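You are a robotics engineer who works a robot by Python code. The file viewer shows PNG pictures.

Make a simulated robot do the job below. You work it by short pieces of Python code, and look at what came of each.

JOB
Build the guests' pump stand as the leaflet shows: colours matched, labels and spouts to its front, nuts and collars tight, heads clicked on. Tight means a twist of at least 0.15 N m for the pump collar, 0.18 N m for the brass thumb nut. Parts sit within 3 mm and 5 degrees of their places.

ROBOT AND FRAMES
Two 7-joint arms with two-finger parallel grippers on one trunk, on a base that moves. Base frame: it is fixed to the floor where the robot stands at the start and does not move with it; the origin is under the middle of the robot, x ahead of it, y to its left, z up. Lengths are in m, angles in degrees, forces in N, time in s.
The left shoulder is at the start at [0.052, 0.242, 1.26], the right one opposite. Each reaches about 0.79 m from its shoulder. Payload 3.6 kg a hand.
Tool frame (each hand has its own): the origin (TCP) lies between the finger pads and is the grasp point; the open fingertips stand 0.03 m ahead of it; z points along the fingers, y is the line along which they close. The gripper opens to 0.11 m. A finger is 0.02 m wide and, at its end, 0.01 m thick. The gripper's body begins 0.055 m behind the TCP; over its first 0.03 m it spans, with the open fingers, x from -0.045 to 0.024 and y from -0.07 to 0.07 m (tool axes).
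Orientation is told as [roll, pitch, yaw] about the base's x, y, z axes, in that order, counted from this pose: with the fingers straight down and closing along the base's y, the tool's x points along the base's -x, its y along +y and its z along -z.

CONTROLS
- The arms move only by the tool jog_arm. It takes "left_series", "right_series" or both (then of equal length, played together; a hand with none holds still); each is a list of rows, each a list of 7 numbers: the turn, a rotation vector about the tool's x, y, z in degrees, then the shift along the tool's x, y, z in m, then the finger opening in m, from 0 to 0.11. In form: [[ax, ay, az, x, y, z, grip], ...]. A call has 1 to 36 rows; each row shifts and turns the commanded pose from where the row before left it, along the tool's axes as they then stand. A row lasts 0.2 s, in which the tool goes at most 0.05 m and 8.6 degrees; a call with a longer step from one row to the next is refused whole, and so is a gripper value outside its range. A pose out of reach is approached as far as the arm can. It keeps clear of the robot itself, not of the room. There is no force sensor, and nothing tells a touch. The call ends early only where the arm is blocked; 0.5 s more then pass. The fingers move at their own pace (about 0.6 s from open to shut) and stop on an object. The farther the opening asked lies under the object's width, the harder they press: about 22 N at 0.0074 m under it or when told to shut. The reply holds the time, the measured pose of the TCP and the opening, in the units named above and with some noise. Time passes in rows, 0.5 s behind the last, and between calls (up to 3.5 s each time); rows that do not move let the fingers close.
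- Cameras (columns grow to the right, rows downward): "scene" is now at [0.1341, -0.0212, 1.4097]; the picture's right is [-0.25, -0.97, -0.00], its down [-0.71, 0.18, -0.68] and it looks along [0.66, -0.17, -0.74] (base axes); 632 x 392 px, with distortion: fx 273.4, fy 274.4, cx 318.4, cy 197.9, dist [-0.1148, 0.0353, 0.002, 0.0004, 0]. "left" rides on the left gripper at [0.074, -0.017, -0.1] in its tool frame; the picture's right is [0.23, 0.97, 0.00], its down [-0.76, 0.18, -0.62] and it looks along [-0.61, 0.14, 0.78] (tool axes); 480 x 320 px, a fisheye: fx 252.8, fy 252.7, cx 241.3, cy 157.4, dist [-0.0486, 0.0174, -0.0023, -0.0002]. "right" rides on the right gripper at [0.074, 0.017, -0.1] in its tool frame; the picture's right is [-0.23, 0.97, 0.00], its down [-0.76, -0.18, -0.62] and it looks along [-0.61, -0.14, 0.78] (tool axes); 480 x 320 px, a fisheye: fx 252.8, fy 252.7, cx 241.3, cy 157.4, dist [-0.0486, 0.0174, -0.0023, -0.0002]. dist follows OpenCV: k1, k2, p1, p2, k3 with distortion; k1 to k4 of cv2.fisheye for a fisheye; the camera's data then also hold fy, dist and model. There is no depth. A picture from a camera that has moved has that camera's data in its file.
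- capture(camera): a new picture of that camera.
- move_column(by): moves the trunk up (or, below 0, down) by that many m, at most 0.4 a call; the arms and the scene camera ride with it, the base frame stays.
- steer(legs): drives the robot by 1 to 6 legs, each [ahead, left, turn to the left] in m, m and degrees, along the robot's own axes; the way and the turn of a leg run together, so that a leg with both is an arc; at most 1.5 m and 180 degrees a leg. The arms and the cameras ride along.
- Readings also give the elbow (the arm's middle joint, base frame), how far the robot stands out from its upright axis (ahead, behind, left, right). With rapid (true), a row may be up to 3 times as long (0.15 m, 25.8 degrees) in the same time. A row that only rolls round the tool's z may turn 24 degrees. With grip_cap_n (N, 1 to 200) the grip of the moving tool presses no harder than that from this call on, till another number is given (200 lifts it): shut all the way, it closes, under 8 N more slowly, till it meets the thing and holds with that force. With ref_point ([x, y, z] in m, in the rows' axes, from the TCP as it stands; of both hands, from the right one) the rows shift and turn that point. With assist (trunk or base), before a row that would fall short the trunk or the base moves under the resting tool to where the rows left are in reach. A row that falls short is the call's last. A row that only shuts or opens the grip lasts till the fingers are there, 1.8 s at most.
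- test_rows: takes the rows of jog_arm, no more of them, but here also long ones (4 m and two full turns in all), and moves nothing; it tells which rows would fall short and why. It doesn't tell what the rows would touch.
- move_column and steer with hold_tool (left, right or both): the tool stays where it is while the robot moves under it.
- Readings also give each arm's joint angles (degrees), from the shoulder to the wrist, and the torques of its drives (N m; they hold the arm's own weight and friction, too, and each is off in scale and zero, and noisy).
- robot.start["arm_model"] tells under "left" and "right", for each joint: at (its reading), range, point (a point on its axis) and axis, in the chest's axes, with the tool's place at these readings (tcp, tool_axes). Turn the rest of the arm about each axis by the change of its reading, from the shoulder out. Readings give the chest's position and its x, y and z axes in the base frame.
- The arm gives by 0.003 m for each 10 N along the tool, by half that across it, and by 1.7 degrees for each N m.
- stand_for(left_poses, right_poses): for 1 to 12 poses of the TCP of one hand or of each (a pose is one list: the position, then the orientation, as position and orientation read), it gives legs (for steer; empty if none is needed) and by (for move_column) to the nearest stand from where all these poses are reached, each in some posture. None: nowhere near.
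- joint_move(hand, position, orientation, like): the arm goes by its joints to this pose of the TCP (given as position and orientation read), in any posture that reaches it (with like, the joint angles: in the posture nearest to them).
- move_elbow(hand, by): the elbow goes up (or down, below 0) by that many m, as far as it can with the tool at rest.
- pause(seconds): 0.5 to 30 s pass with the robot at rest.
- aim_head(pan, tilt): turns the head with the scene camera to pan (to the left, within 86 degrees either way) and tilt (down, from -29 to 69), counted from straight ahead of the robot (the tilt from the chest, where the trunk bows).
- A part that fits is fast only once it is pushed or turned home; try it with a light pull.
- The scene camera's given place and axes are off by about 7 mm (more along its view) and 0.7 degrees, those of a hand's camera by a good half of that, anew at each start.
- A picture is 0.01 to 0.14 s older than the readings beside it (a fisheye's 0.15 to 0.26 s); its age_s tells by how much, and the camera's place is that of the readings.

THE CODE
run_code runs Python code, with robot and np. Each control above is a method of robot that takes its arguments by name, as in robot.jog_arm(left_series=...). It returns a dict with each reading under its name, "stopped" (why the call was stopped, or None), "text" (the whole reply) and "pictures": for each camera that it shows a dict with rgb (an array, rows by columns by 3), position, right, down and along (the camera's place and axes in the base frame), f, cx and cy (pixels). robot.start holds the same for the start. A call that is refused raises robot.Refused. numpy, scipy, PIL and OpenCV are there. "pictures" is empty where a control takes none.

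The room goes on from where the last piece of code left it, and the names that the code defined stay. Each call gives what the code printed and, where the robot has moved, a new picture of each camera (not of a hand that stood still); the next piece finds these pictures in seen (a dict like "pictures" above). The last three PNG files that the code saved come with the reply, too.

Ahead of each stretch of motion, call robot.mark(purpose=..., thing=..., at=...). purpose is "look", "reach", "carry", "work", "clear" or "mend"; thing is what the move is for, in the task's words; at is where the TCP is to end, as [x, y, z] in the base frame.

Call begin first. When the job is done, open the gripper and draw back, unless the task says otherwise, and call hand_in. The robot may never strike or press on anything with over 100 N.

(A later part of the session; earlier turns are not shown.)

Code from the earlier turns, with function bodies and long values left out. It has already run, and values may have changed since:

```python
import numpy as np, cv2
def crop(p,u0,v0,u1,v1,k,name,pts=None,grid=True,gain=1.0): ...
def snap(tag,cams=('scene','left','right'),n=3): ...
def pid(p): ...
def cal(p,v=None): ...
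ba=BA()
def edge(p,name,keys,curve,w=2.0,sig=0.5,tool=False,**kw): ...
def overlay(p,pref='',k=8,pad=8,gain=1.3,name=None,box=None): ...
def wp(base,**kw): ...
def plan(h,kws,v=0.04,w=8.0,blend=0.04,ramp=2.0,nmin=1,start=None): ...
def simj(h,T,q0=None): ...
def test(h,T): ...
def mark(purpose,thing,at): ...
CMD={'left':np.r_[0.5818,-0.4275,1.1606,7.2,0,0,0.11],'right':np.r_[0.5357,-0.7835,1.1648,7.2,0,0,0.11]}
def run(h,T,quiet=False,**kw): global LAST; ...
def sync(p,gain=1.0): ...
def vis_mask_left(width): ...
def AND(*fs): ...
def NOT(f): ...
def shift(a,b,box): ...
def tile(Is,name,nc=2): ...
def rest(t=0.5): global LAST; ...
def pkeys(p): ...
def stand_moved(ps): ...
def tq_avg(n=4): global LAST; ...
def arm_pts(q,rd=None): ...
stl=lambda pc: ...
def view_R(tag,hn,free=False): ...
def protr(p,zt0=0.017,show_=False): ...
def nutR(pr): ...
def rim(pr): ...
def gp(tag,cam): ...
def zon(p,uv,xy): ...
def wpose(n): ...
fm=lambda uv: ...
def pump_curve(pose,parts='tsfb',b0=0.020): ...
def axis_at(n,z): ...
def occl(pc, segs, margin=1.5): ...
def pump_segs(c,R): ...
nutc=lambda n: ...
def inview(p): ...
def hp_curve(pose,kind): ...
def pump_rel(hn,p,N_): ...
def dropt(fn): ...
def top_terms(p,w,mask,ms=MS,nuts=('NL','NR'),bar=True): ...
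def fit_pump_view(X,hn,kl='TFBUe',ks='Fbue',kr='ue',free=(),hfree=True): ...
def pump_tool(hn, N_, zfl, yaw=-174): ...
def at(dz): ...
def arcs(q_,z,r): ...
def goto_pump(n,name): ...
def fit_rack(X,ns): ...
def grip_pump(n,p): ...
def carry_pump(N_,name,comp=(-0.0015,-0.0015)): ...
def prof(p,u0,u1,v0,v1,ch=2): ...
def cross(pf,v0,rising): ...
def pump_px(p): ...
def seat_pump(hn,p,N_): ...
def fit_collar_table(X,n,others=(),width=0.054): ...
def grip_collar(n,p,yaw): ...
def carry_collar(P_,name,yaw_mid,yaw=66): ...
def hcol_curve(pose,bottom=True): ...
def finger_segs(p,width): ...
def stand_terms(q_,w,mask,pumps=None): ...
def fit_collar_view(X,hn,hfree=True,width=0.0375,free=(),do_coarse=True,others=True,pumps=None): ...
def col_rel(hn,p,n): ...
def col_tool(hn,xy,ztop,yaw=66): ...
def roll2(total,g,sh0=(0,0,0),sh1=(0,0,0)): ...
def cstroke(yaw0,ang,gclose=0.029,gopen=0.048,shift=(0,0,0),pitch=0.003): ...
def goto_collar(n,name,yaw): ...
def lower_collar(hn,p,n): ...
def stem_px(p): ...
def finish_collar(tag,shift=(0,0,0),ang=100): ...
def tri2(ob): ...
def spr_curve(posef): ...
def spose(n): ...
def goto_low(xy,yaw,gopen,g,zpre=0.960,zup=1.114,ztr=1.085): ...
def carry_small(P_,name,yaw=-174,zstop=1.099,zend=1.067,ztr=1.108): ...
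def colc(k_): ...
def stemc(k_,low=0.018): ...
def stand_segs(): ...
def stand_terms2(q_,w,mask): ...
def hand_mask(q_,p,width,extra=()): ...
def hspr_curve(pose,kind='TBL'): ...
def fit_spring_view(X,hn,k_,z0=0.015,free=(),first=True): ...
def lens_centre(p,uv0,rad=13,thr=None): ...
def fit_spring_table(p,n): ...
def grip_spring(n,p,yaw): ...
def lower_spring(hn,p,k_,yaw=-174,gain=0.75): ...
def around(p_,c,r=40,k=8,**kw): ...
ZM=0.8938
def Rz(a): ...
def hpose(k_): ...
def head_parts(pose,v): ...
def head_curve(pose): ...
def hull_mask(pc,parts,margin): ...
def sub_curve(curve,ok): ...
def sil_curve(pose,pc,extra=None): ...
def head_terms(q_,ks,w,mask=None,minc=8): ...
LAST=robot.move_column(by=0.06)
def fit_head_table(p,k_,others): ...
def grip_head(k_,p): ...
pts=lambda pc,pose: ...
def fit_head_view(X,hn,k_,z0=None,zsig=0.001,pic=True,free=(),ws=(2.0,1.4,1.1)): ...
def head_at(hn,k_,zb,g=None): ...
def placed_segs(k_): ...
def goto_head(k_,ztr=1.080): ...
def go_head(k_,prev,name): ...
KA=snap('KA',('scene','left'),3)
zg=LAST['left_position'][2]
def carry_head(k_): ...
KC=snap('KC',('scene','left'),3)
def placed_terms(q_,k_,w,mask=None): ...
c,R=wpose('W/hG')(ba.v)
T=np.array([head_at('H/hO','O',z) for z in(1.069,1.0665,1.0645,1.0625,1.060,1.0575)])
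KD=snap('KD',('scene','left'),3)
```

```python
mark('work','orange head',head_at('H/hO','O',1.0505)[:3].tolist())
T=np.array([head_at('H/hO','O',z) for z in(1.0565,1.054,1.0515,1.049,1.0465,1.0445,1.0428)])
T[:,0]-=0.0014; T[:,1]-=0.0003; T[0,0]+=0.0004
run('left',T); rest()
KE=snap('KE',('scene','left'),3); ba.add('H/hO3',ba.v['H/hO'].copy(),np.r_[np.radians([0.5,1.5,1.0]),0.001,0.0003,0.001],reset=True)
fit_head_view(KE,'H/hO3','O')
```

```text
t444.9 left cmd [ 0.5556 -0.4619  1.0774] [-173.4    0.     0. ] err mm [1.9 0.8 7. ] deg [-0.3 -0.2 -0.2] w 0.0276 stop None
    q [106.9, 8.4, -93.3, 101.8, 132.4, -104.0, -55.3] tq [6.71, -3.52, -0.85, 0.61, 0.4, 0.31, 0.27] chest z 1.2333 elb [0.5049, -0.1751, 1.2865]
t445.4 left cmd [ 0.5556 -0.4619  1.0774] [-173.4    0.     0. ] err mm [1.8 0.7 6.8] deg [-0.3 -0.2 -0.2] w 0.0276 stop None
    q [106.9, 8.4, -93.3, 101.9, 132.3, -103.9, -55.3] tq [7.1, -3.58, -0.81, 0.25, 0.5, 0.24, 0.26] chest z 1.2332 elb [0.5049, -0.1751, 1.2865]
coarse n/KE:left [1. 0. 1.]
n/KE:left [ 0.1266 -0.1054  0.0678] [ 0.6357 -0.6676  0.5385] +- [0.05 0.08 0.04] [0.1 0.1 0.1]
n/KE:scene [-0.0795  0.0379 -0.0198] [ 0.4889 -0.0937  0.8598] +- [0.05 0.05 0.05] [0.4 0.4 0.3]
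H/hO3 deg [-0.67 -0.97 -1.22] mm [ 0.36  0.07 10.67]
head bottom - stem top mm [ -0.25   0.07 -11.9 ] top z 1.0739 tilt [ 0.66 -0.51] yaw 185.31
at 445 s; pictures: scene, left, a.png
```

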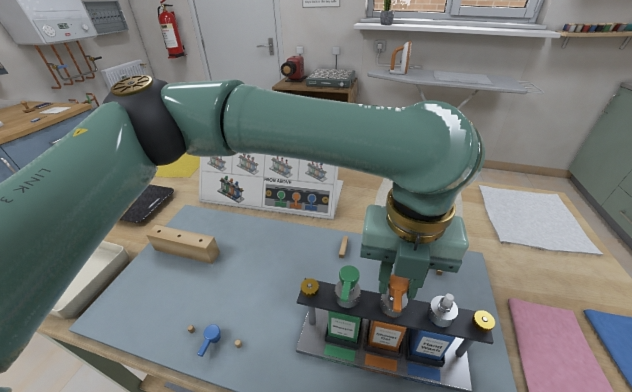

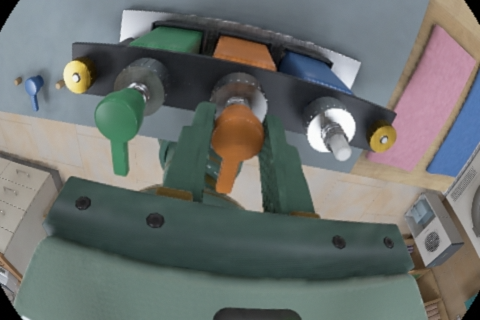

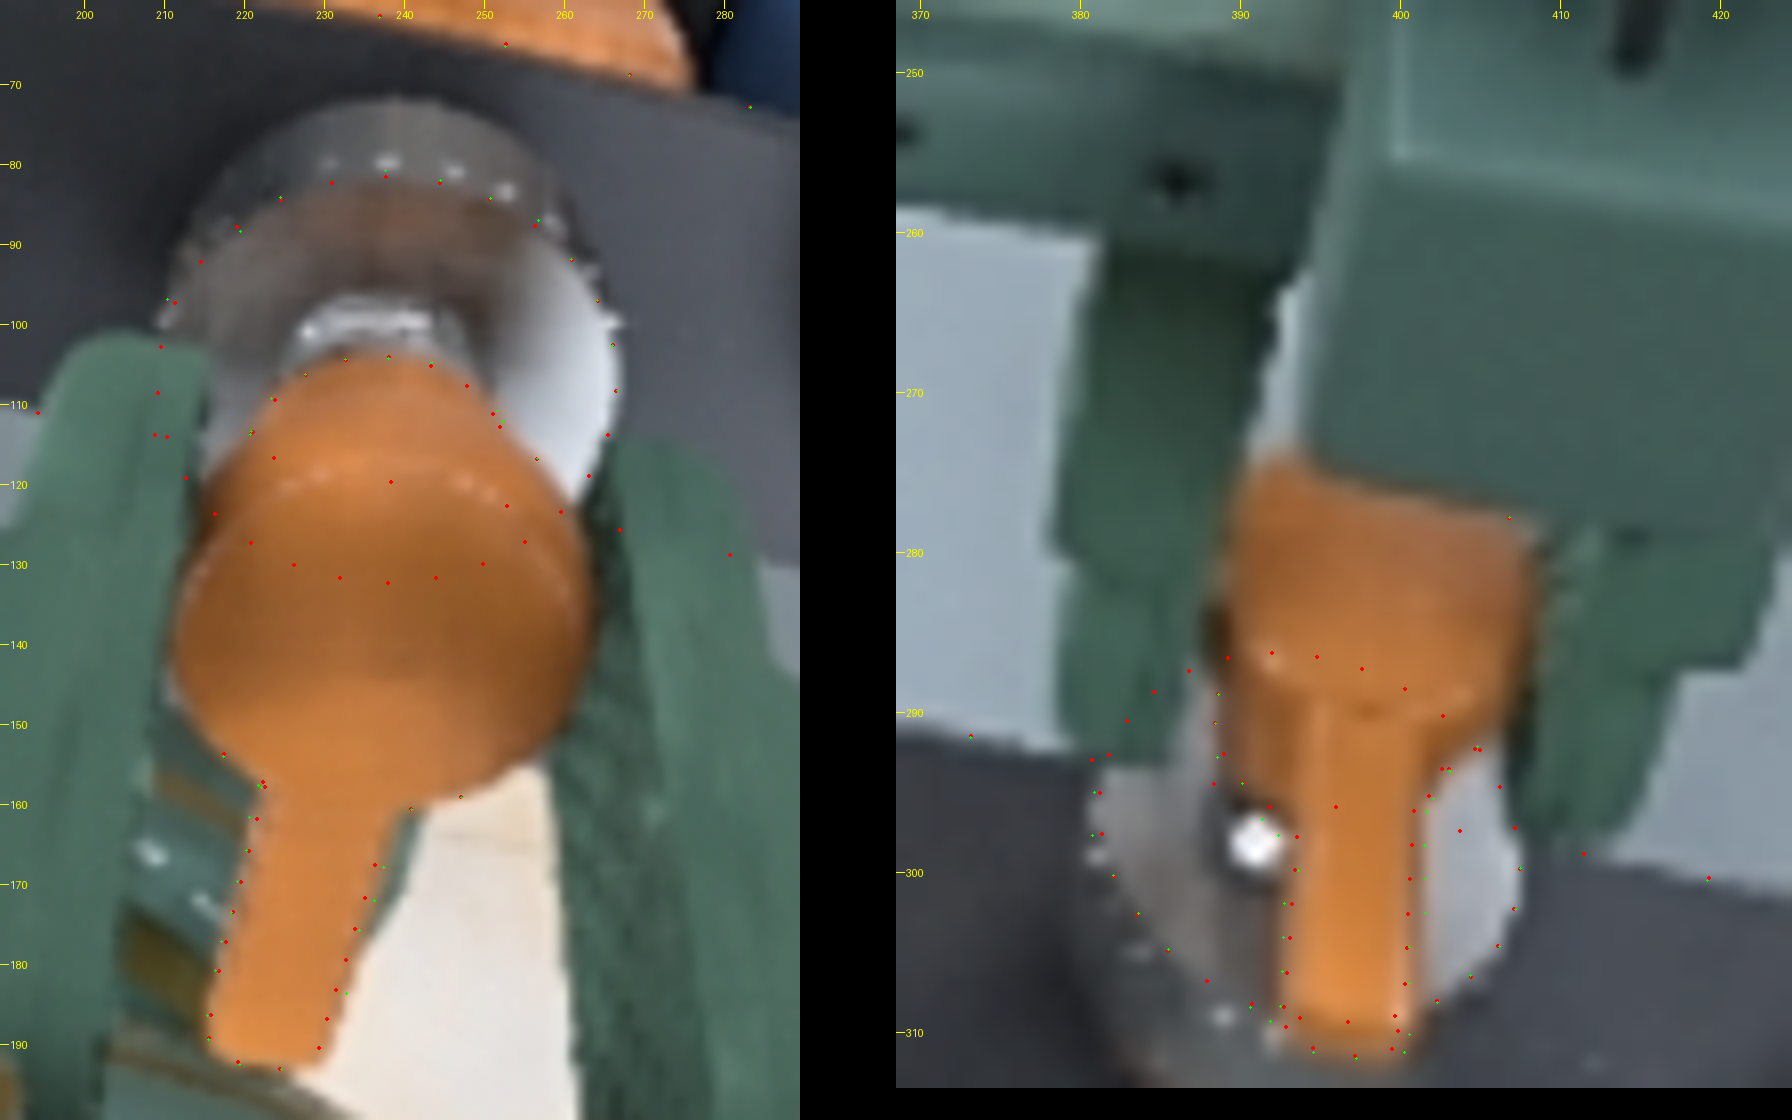

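```python
zs=LAST['left_position'][2]; c=CMD['left'].copy(); c[0]+=0.0005
T=np.array([wp(c,z=z) for z in(zs-0.004,zs-0.001,zs+0.0012,zs+0.0026)])
run('left',T); rest()
KF=snap('KF',('scene','left'),3); ba.add('H/hO4',ba.v['H/hO3'].copy(),np.r_[np.radians([0.5,1.0,1.0]),0.001,0.0003,0.001],reset=True)
fit_head_view(KF,'H/hO4','O',pic=False)
print(zs,LAST['left_position'], shift(KE['left']['rgb'],KF['left']['rgb'],(60,55,170,180)), shift(KE['left']['rgb'],KF['left']['rgb'],(300,85,400,175)), shift(KD['left']['rgb'],KE['left']['rgb'],(300,85,400,175)))
```

```text
t446.4 left cmd [ 0.5561 -0.4619  1.0868] [-173.4    0.     0. ] err mm [ 1.4  0.8 -2.4] deg [-0.2 -0.1 -0.2] w 0.0276 stop None
    q [107.0, 8.6, -93.3, 102.0, 132.6, -103.9, -55.3] tq [14.81, -1.03, 5.06, -1.54, 0.14, -0.4, 0.23] chest z 1.2334 elb [0.506, -0.1732, 1.2883]
t446.9 left cmd [ 0.5561 -0.4619  1.0868] [-173.4    0.     0. ] err mm [ 1.4  0.9 -2.4] deg [-0.2 -0.1 -0.2] w 0.0276 stop None
    q [107.0, 8.6, -93.3, 102.0, 132.6, -103.9, -55.3] tq [13.9, -1.04, 5.02, -1.56, -0.03, -0.42, 0.26] chest z 1.2335 elb [0.506, -0.1732, 1.2883]
coarse n/KF:left [ 0. -1.  0.]
n/KF:left [ 0.1008 -0.0981  0.0277] [ 0.2965 -1.0876  0.1404] +- [0.05 0.08 0.04] [0.1 0.1 0.1]
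n/KF:scene [-0.0733  0.0179 -0.0167] [ 0.4062 -0.1116  0.7917] +- [0.05 0.05 0.05] [0.4 0.4 0.3]
H/hO4 deg [-1.2  -0.95 -1.06] mm [ 0.39  0.28 10.67]
head bottom - stem top mm [ -0.23   0.13 -11.62] top z 1.0742 tilt [ 0.88 -1.  ] yaw 185.43
1.0842 [0.5575, -0.461, 1.0844] [ 0.22 -0.21] [ 0.03 -0.32] [2.98 4.02]
at 447 s; pictures: scene
```

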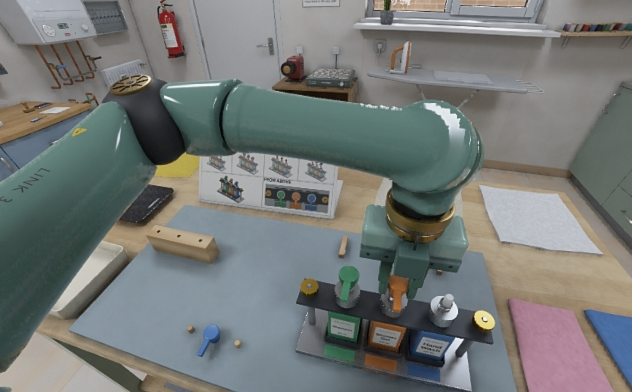

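```python
c=CMD['left'].copy()
run('left',np.array([wp(c,z=c[2]+0.0019)])); rest()
KG=snap('KG',('scene','left'),3)
print(zs,LAST['left_position'], shift(KE['left']['rgb'],KG['left']['rgb'],(60,55,170,180)), shift(KE['left']['rgb'],KG['left']['rgb'],(300,85,400,175)))
```

```text
t447.3 left cmd [ 0.5561 -0.4619  1.0887] [-173.4    0.     0. ] err mm [ 1.4  0.9 -4.1] deg [-0.2 -0.  -0.2] w 0.0276 stop None
    q [107.1, 8.6, -93.3, 102.0, 132.7, -103.9, -55.3] tq [16.35, -0.84, 6.73, -2.05, 0.02, -0.55, 0.27] chest z 1.2335 elb [0.506, -0.1732, 1.2883]
t447.8 left cmd [ 0.5561 -0.4619  1.0887] [-173.4    0.     0. ] err mm [ 1.4  0.9 -4. ] deg [-0.2 -0.  -0.2] w 0.0276 stop None
    q [107.1, 8.6, -93.3, 102.0, 132.7, -103.9, -55.3] tq [15.76, -0.78, 6.35, -1.71, -0.03, -0.48, 0.24] chest z 1.2335 elb [0.506, -0.1732, 1.2883]
1.0842 [0.5575, -0.461, 1.0847] [ 0.47 -0.38] [ 0.02 -0.43]
at 448 s; pictures: scene
```

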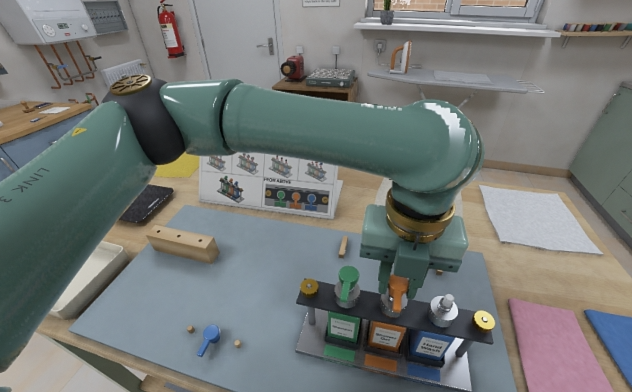

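```python
STEMS=['B']
ba.add('W/hO',[0,0,np.radians(185.6),*ba.v['TO'][:2],1.0742],np.r_[np.radians([0.5,0.5,3]),0.001,0.001,0.002],reset=True)
HEADSEG=placed_segs('G')+placed_segs('O')
T=goto_head('B',ztr=1.102); T=np.vstack([T[:-1],wp(T[-1],z=0.972),T[-1]]); print(T[:,:3].round(3)); r_=test('left',T); print(r_)
assert 'every row' in r_
mark('clear','orange head',T[0,:3].tolist()); run('left',T[:1],quiet=True)
mark('reach','blue head',[*ba.v['hdB'][:2],0.928]); run('left',T[1:]); rest()
LA=snap('LA',('scene','left'),3)
im=fit_head_table(LA['left'],'B','B')
tile([im,crop(LA['scene'],290,255,500,345,8,None,gain=1.2)],'a.png',1)
```

```text
[[ 0.556 -0.462  1.089]
 [ 0.556 -0.462  1.098]
 [ 0.556 -0.462  1.116]
 [ 0.55  -0.445  1.129]
 [ 0.538 -0.409  1.125]
 [ 0.525 -0.373  1.122]
 [ 0.512 -0.337  1.118]
 [ 0.5   -0.301  1.115]
 [ 0.487 -0.265  1.111]
 [ 0.475 -0.229  1.108]
 [ 0.462 -0.193  1.104]
 [ 0.455 -0.172  1.077]
 [ 0.455 -0.172  1.038]
 [ 0.455 -0.172  1.   ]
 [ 0.455 -0.172  0.972]
 [ 0.455 -0.172  0.962]]
every row is in reach
t453.1 left cmd [ 0.4548 -0.1724  0.962 ] [-174.    0.    0.] err mm [ 1.4  3.4 -1.3] deg [-0.2 -0.1 -0. ] w 0.0406 stop None
    q [87.6, 69.9, -99.3, 137.6, 104.0, -96.3, -82.9] tq [8.17, -2.63, 3.77, 0.88, 0.12, 0.0, 0.24] chest z 1.2315 elb [0.2995, 0.0643, 1.2072]
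t453.6 left cmd [ 0.4548 -0.1724  0.962 ] [-174.    0.    0.] err mm [ 1.5  3.3 -1.3] deg [-0.2 -0.2 -0. ] w 0.0406 stop None
    q [87.6, 69.9, -99.3, 137.6, 104.0, -96.4, -82.9] tq [8.02, -2.13, 3.58, 1.16, 0.03, -0.01, 0.26] chest z 1.2315 elb [0.2995, 0.0643, 1.2072]
coarse n/LA:left [ 0. -1. -1.]
n/LA:left [-0.0354  0.0015  0.0626] [ 0.4234 -0.8604 -0.495 ] +- [0.1  0.1  0.09] [0.3 0.1 0.4]
head top in tool [-2.5  2.2 42.5]
at 454 s; pictures: scene, left, a.png
```

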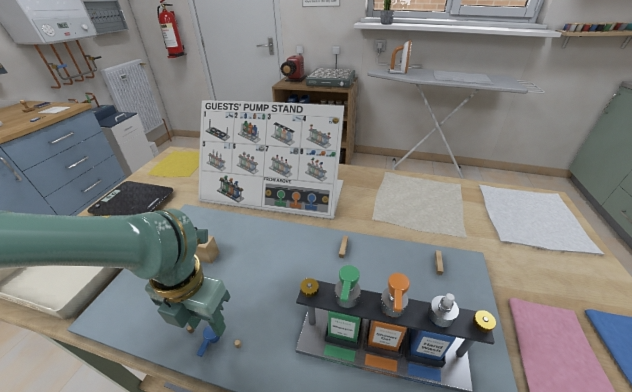

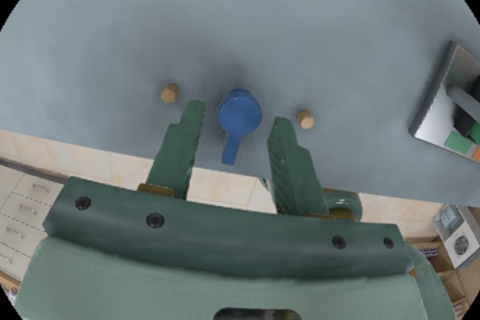

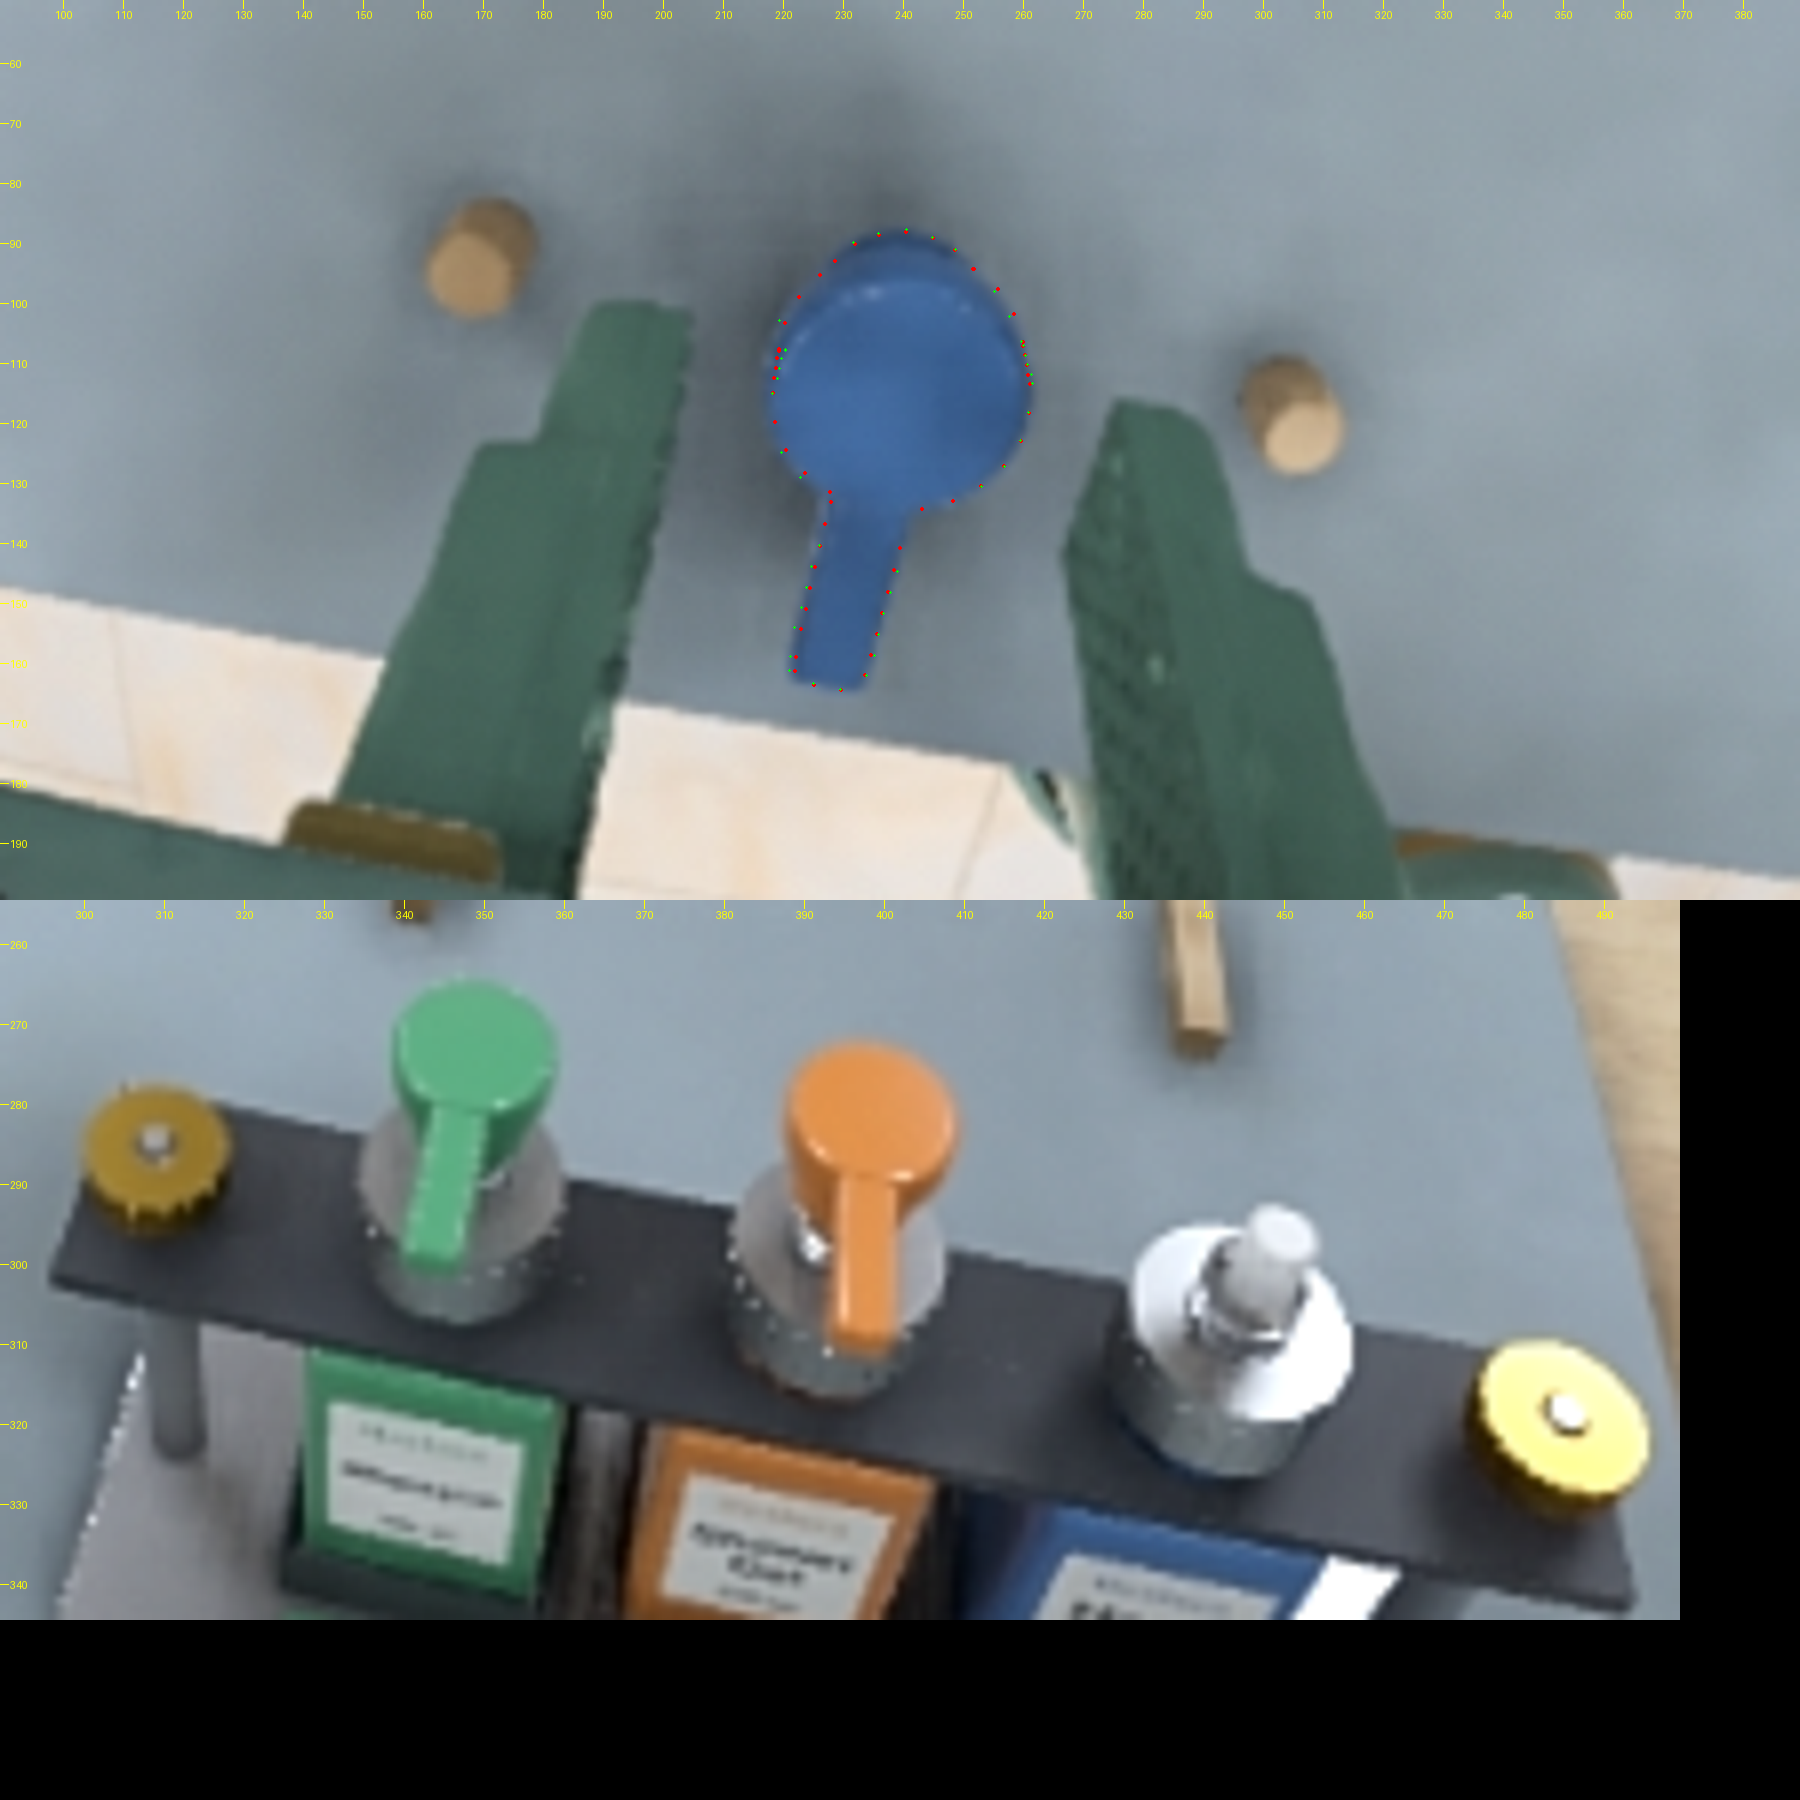

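```python
grip_head('B',LA['left'])
LB=snap('LB',('left',),3); zg=LAST['left_position'][2]
tile([crop(LB['left'],180,80,300,210,6,None,gain=1.5)],'a.png',1)
s=CMD['left'][:2]; e=ba.v['TB'][:2]; f=lambda a:s+(e-s)*a
T=plan('left',[dict(z=0.990),dict(p=[*f(0.09),1.078]),dict(p=[*f(0.32),1.123]),dict(p=[*e,1.126]),dict(z=1.105)],v=0.043,blend=0.025)
print(len(T),test('left',T)); print(T[:,:3].round(3)); qs,e_=simj('left',T); print(np.max(e_),qs[:,3].round(0),qs[-1].round(0))
```

```text
sync mm [ 2.   2.6 -2.2] deg(y,p,r) [0.04 0.21 0.19]
t455.4 left cmd [ 0.4548 -0.1724  0.9285] [-174.    0.    0.] err mm [ 1.  -0.2 -1.1] deg [-0.1 -0.  -0.1] w 0.0277 stop None
    q [82.6, 68.2, -100.8, 135.6, 96.9, -92.6, -83.4] tq [8.23, -1.24, 3.58, 1.8, 0.1, 0.14, 0.21] chest z 1.2316 elb [0.3057, 0.0661, 1.1902]
15 every row is in reach
[[ 0.455 -0.172  0.939]
 [ 0.455 -0.172  0.969]
 [ 0.457 -0.179  1.008]
 [ 0.461 -0.193  1.045]
 [ 0.467 -0.212  1.079]
 [ 0.477 -0.245  1.1  ]
 [ 0.487 -0.279  1.117]
 [ 0.498 -0.317  1.123]
 [ 0.51  -0.355  1.124]
 [ 0.521 -0.394  1.124]
 [ 0.533 -0.432  1.125]
 [ 0.544 -0.471  1.125]
 [ 0.556 -0.509  1.126]
 [ 0.563 -0.533  1.115]
 [ 0.563 -0.533  1.105]]
0.00016827562481023638 [136. 138. 140. 140. 138. 135. 132. 127. 122. 116. 109. 101.  92.  87.  87.] [ 110.   -5.  -93.   87.  137. -105.  -57.]
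at 455 s; pictures: scene, left, a.png
```

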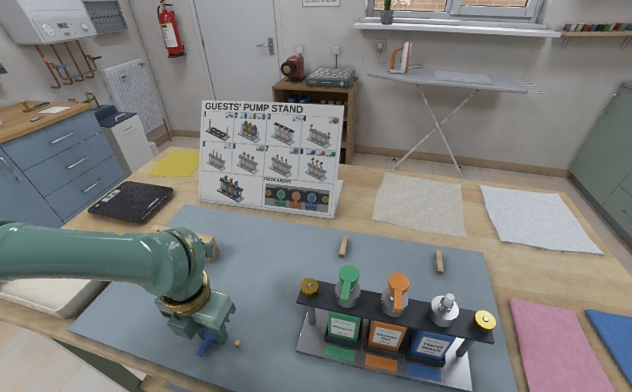

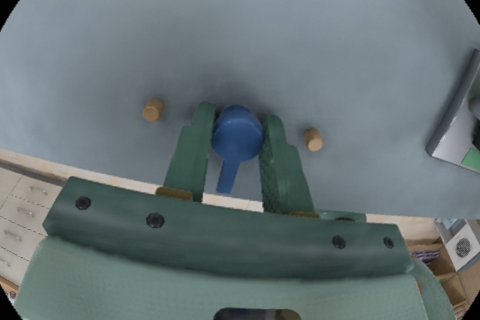

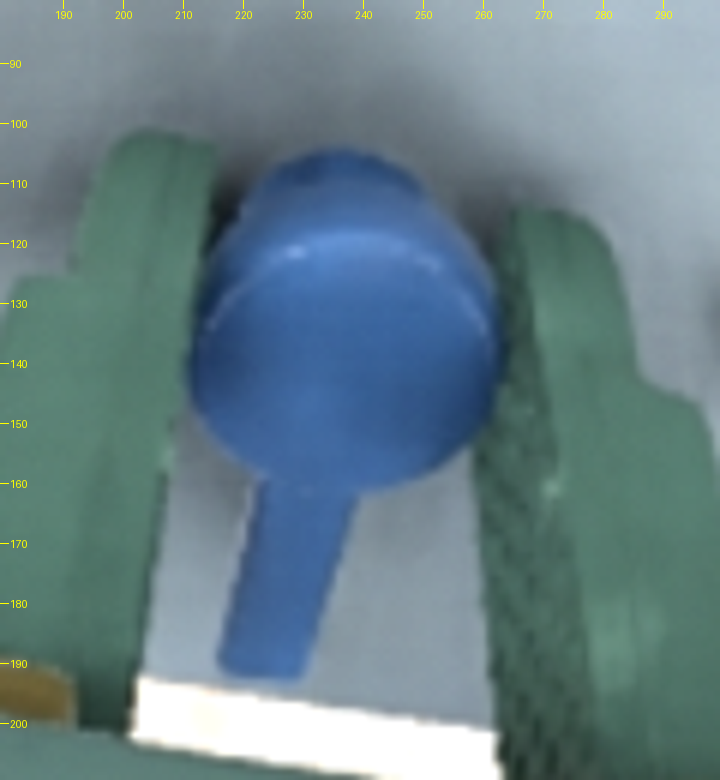

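```python
mark('carry','blue head',[*ba.v['TB'][:2],1.085]); run('left',T); rest()
LC=snap('LC',('scene','left'),3)
fit_head_view(LC,'H/hB','B',z0=zg+0.0003-ZM-ba.v['hdim'][0])
```

```text
t458.8 left cmd [ 0.563  -0.5327  1.105 ] [-174.    0.    0.] err mm [-2.   1.4 -1.2] deg [ 0.  -0.1 -0.2] w 0.0273 stop None
    q [110.6, -4.9, -92.9, 87.8, 137.3, -104.7, -56.3] tq [13.04, -0.77, 4.95, -1.64, -0.01, 0.11, 0.27] chest z 1.2315 elb [0.5037, -0.2498, 1.3052]
t459.3 left cmd [ 0.563  -0.5327  1.105 ] [-174.    0.    0.] err mm [-1.8  1.4 -1.2] deg [ 0.  -0.1 -0.2] w 0.0273 stop None
    q [110.6, -4.9, -92.9, 87.8, 137.3, -104.7, -56.4] tq [13.27, -0.41, 5.22, -1.83, 0.06, 0.01, 0.28] chest z 1.2315 elb [0.5037, -0.2498, 1.3052]
coarse n/LC:left [ 1. -2.  1.]
n/LC:left [ 0.1653 -0.1146  0.0235] [ 0.812  -1.9873  0.7816] +- [0.06 0.09 0.04] [0.1 0.1 0.2]
n/LC:scene [-0.0936  0.0342  0.0049] [ 0.5371 -0.0815  0.8531] +- [0.05 0.06 0.05] [0.4 0.5 0.3]
H/hB deg [-0.81  0.11 -0.29] mm [-0.64 -0.22 10.91]
head bottom - stem top mm [-1.74 -0.44  7.29] top z 1.0934 tilt [-0.18 -1.04] yaw 185.62
at 459 s; pictures: scene, left, a.png
```

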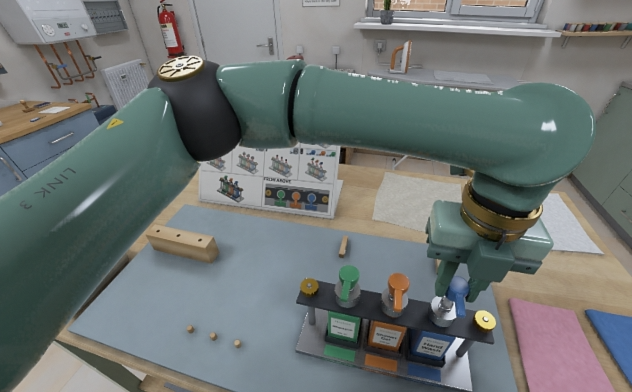

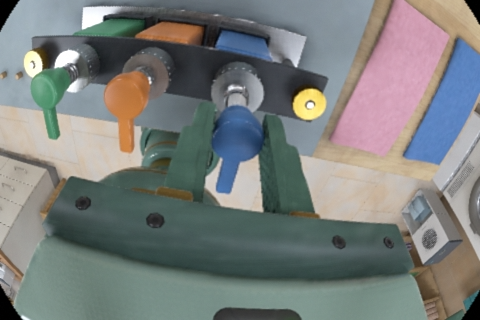

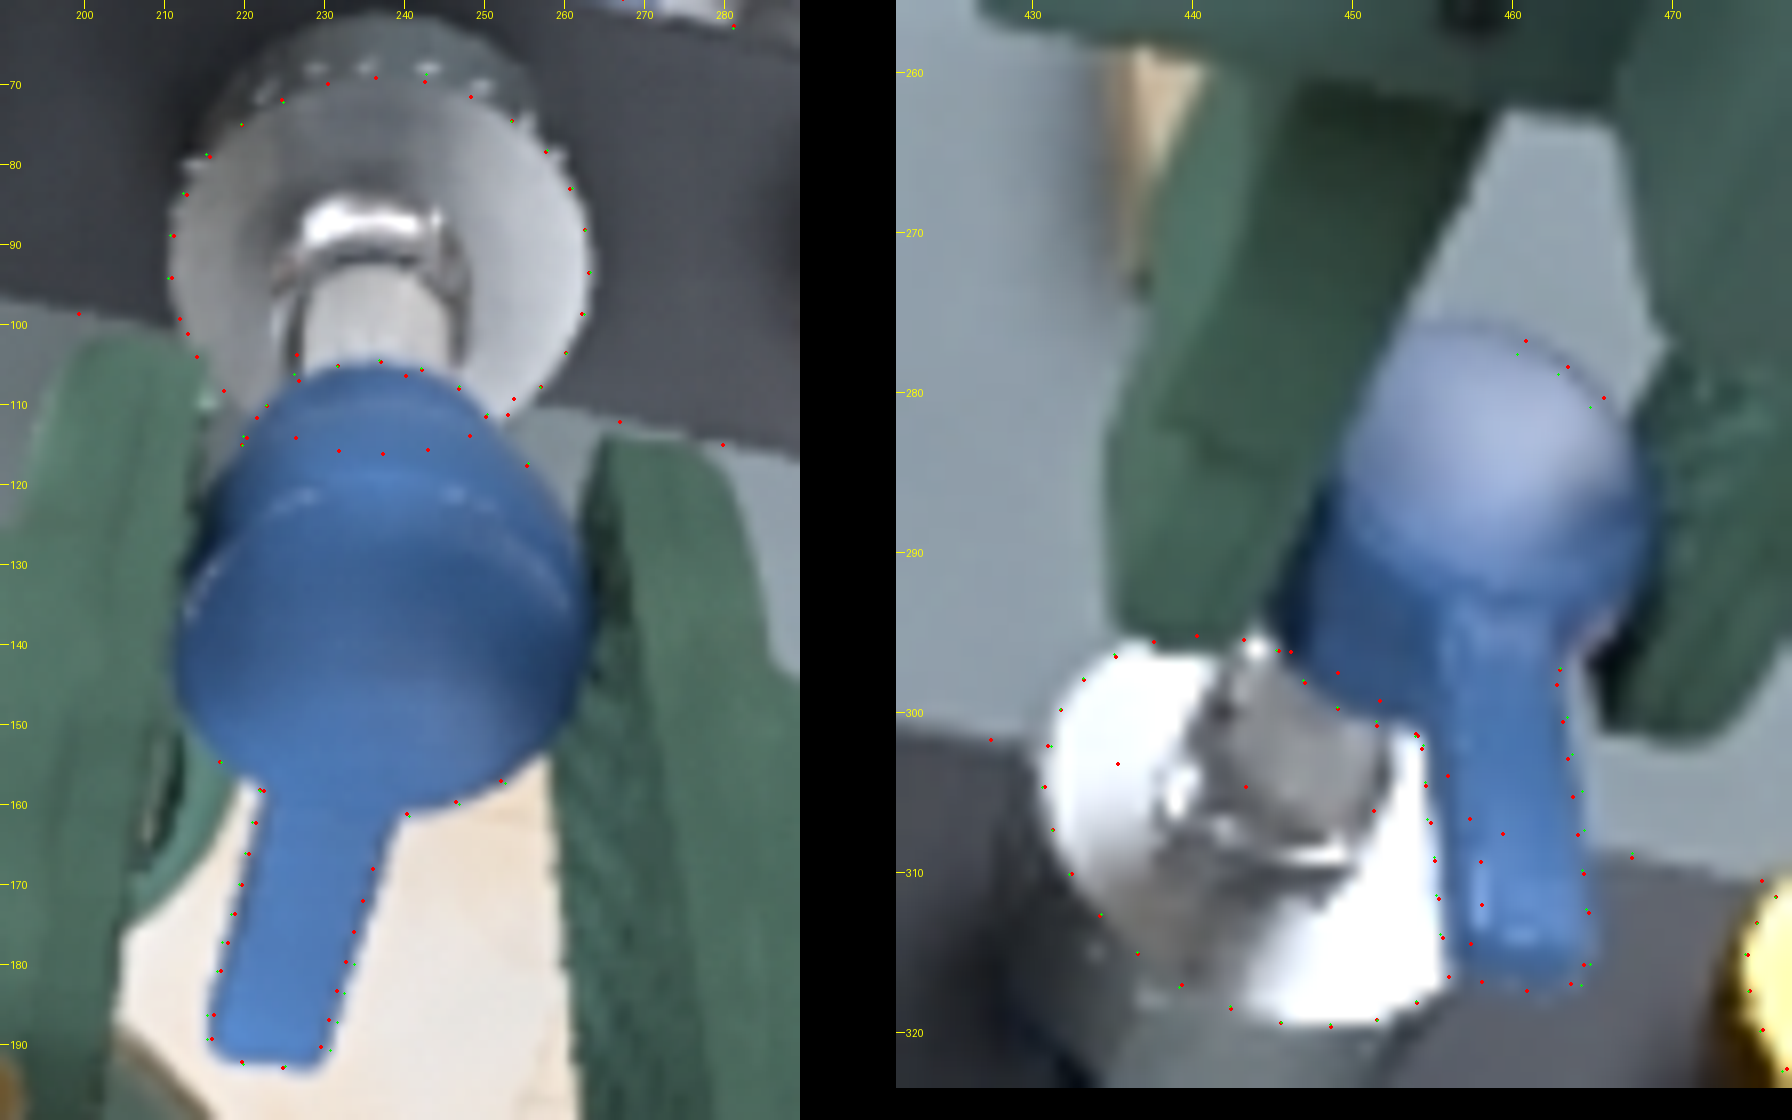

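```python
c=CMD['left'].copy(); c[0]+=0.0011; c[1]+=0.0002; c[3]+=0.3
z0=c[2]-0.0073   # command height at which the skirt meets the stem's top
T=np.array([wp(c,z=z0+d) for d in(0.0045,0.0022,0.0,-0.0025,-0.0048)])
run('left',T); rest()
LD=snap('LD',('scene','left'),3); ba.add('H/hB2',ba.v['H/hB'].copy(),np.r_[np.radians([0.5,1.0,1.0]),0.001,0.0003,0.001],reset=True)
fit_head_view(LD,'H/hB2','B')
```

```text
t460.7 left cmd [ 0.5641 -0.5325  1.0929] [-173.7    0.     0. ] err mm [-1.8 -1.7  0.5] deg [ 0.3 -0.1 -0.4] w 0.0273 stop None
    q [109.4, -5.3, -93.6, 87.4, 135.8, -104.2, -56.6] tq [12.31, -2.83, 4.62, -1.75, 0.17, 0.53, 0.26] chest z 1.2316 elb [0.5089, -0.2532, 1.2976]
t461.2 left cmd [ 0.5641 -0.5325  1.0929] [-173.7    0.     0. ] err mm [-1.8 -1.7  0.5] deg [ 0.3 -0.1 -0.4] w 0.0273 stop None
    q [109.4, -5.3, -93.6, 87.4, 135.9, -104.2, -56.6] tq [12.57, -2.61, 5.06, -1.48, 0.16, 0.66, 0.25] chest z 1.2316 elb [0.5089, -0.2532, 1.2976]
coarse n/LD:left [ 1. -1.  1.]
n/LD:left [ 0.0507 -0.1624 -0.0047] [ 1.2945 -0.6173  0.9341] +- [0.06 0.09 0.04] [0.1 0.1 0.2]
n/LD:scene [-0.0928  0.0435  0.0035] [ 0.669  -0.1106  0.7187] +- [0.05 0.06 0.05] [0.4 0.5 0.3]
H/hB2 deg [-1.49  0.32 -0.32] mm [-0.73 -0.05 10.68]
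head bottom - stem top mm [-0.03 -0.43 -2.96] top z 1.0832 tilt [-0.41 -1.95] yaw 185.6
at 461 s; pictures: scene, left, a.png
```

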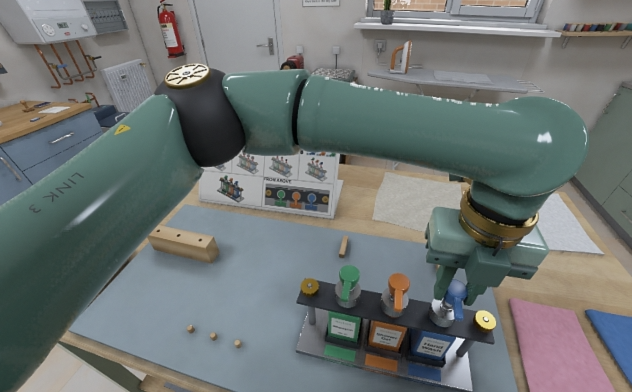

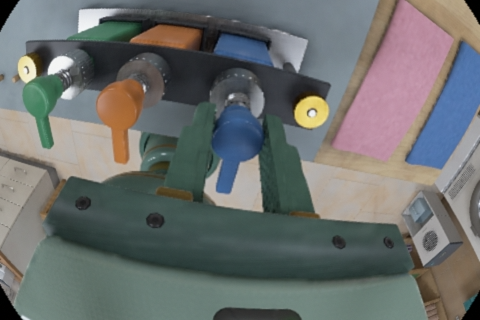

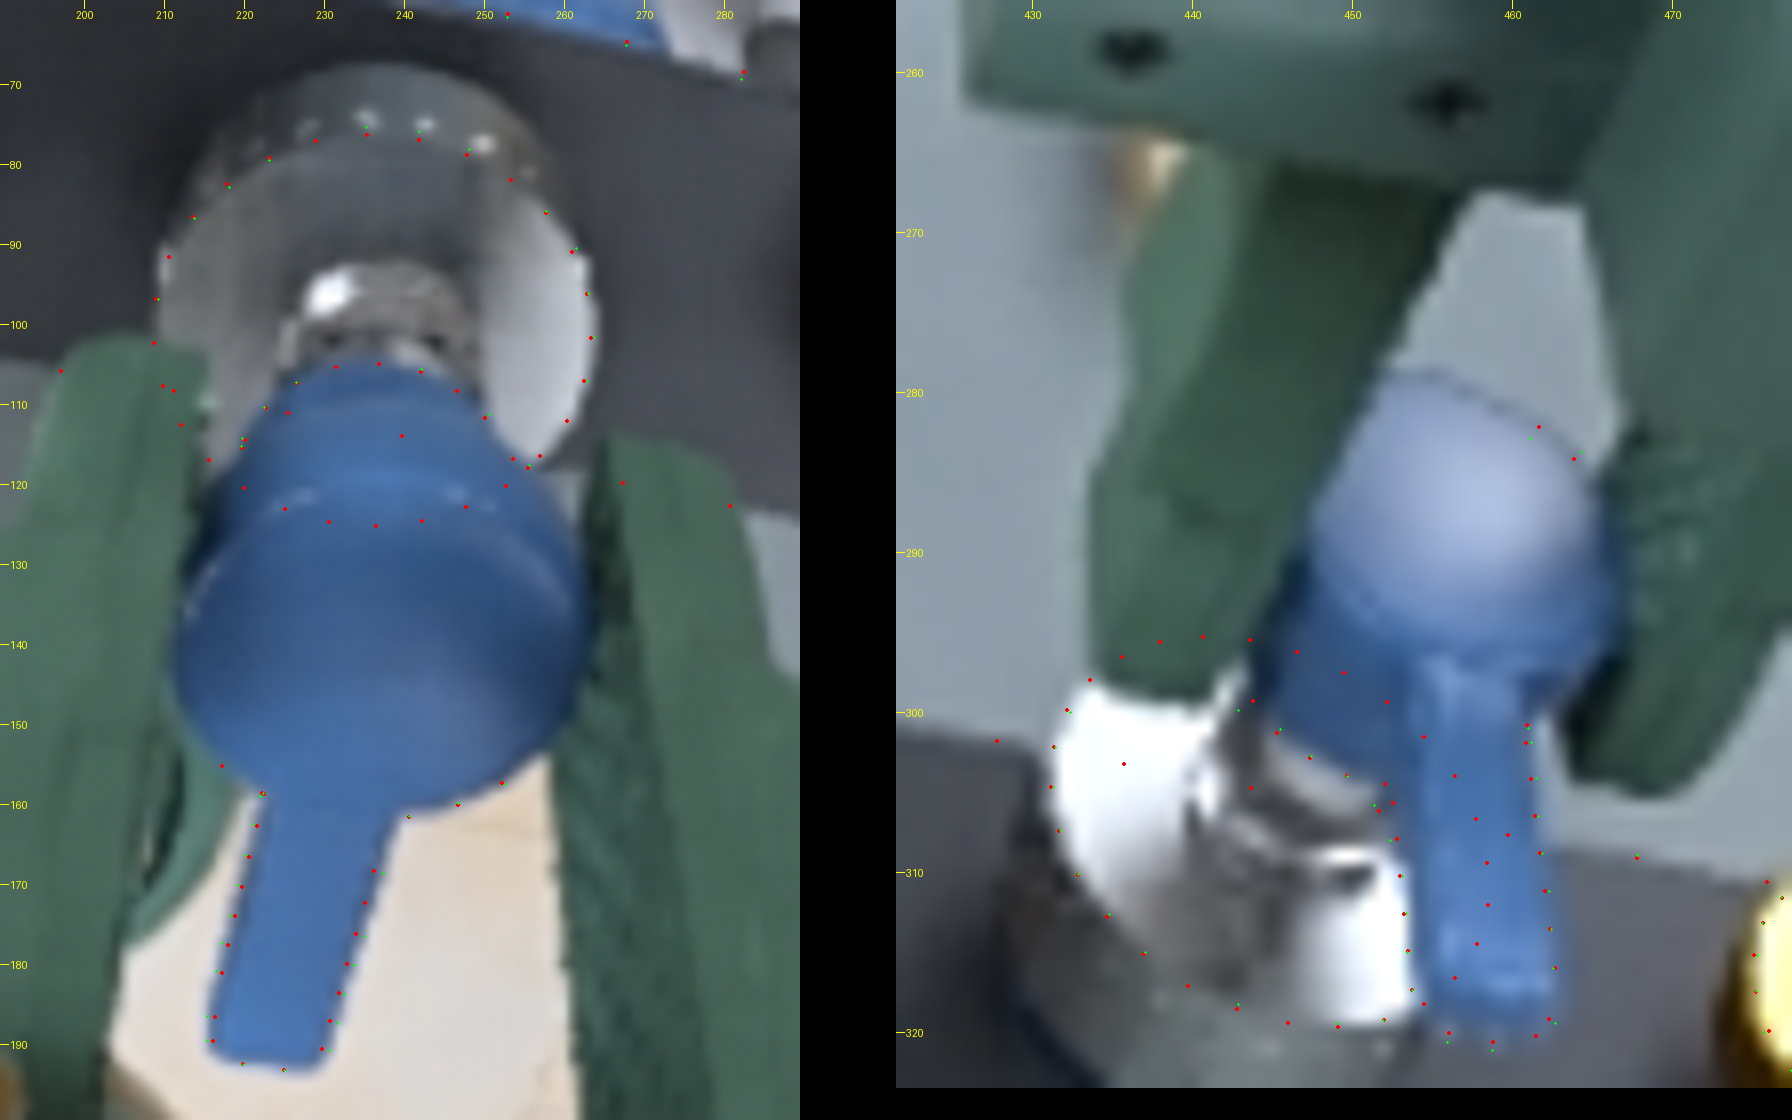

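```python
c=CMD['left'].copy(); c[1]+=0.0011; c[0]+=0.0002
mark('work','blue head',[c[0],c[1],1.0845])
T=np.array([wp(c,z=z) for z in(1.0912,1.0885,1.086,1.0835,1.081,1.0788,1.0770)]); T[0,1]-=0.0003
run('left',T); rest()
LE=snap('LE',('scene','left'),3); ba.add('H/hB3',ba.v['H/hB'].copy(),np.r_[np.radians([0.5,1.5,1.0]),0.001,0.0003,0.001],reset=True)
fit_head_view(LE,'H/hB3','B')
```

```text
t462.7 left cmd [ 0.5643 -0.5314  1.077 ] [-173.7    0.     0. ] err mm [-1.7 -0.6  7.5] deg [-0.2 -0.4 -0.4] w 0.0273 stop None
    q [108.0, -4.8, -93.9, 88.3, 133.8, -103.1, -56.8] tq [6.98, -2.13, -0.28, -0.01, 0.15, 0.12, 0.26] chest z 1.2318 elb [0.5094, -0.2501, 1.2928]
t463.2 left cmd [ 0.5643 -0.5314  1.077 ] [-173.7    0.     0. ] err mm [-1.7 -0.6  7.5] deg [-0.2 -0.4 -0.4] w 0.0273 stop None
    q [108.0, -4.8, -93.9, 88.3, 133.8, -103.1, -56.7] tq [7.75, -2.78, -0.01, -0.46, 0.19, 0.09, 0.24] chest z 1.2316 elb [0.5094, -0.2501, 1.2928]
coarse n/LE:left [ 1. -1.  1.]
n/LE:left [ 0.1301 -0.1252 -0.0519] [ 1.089  -1.252   0.7456] +- [0.06 0.09 0.04] [0.1 0.1 0.1]
n/LE:scene [-0.0832  0.0191  0.0043] [ 0.4063 -0.2269  0.6837] +- [0.05 0.06 0.05] [0.5 0.5 0.3]
H/hB3 deg [-1.74 -0.34 -0.2 ] mm [-0.7  -0.04 10.99]
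head bottom - stem top mm [ -0.35  -0.07 -12.4 ] top z 1.0737 tilt [ 0.02 -1.71] yaw 185.73
at 463 s; pictures: scene, left, a.png
```

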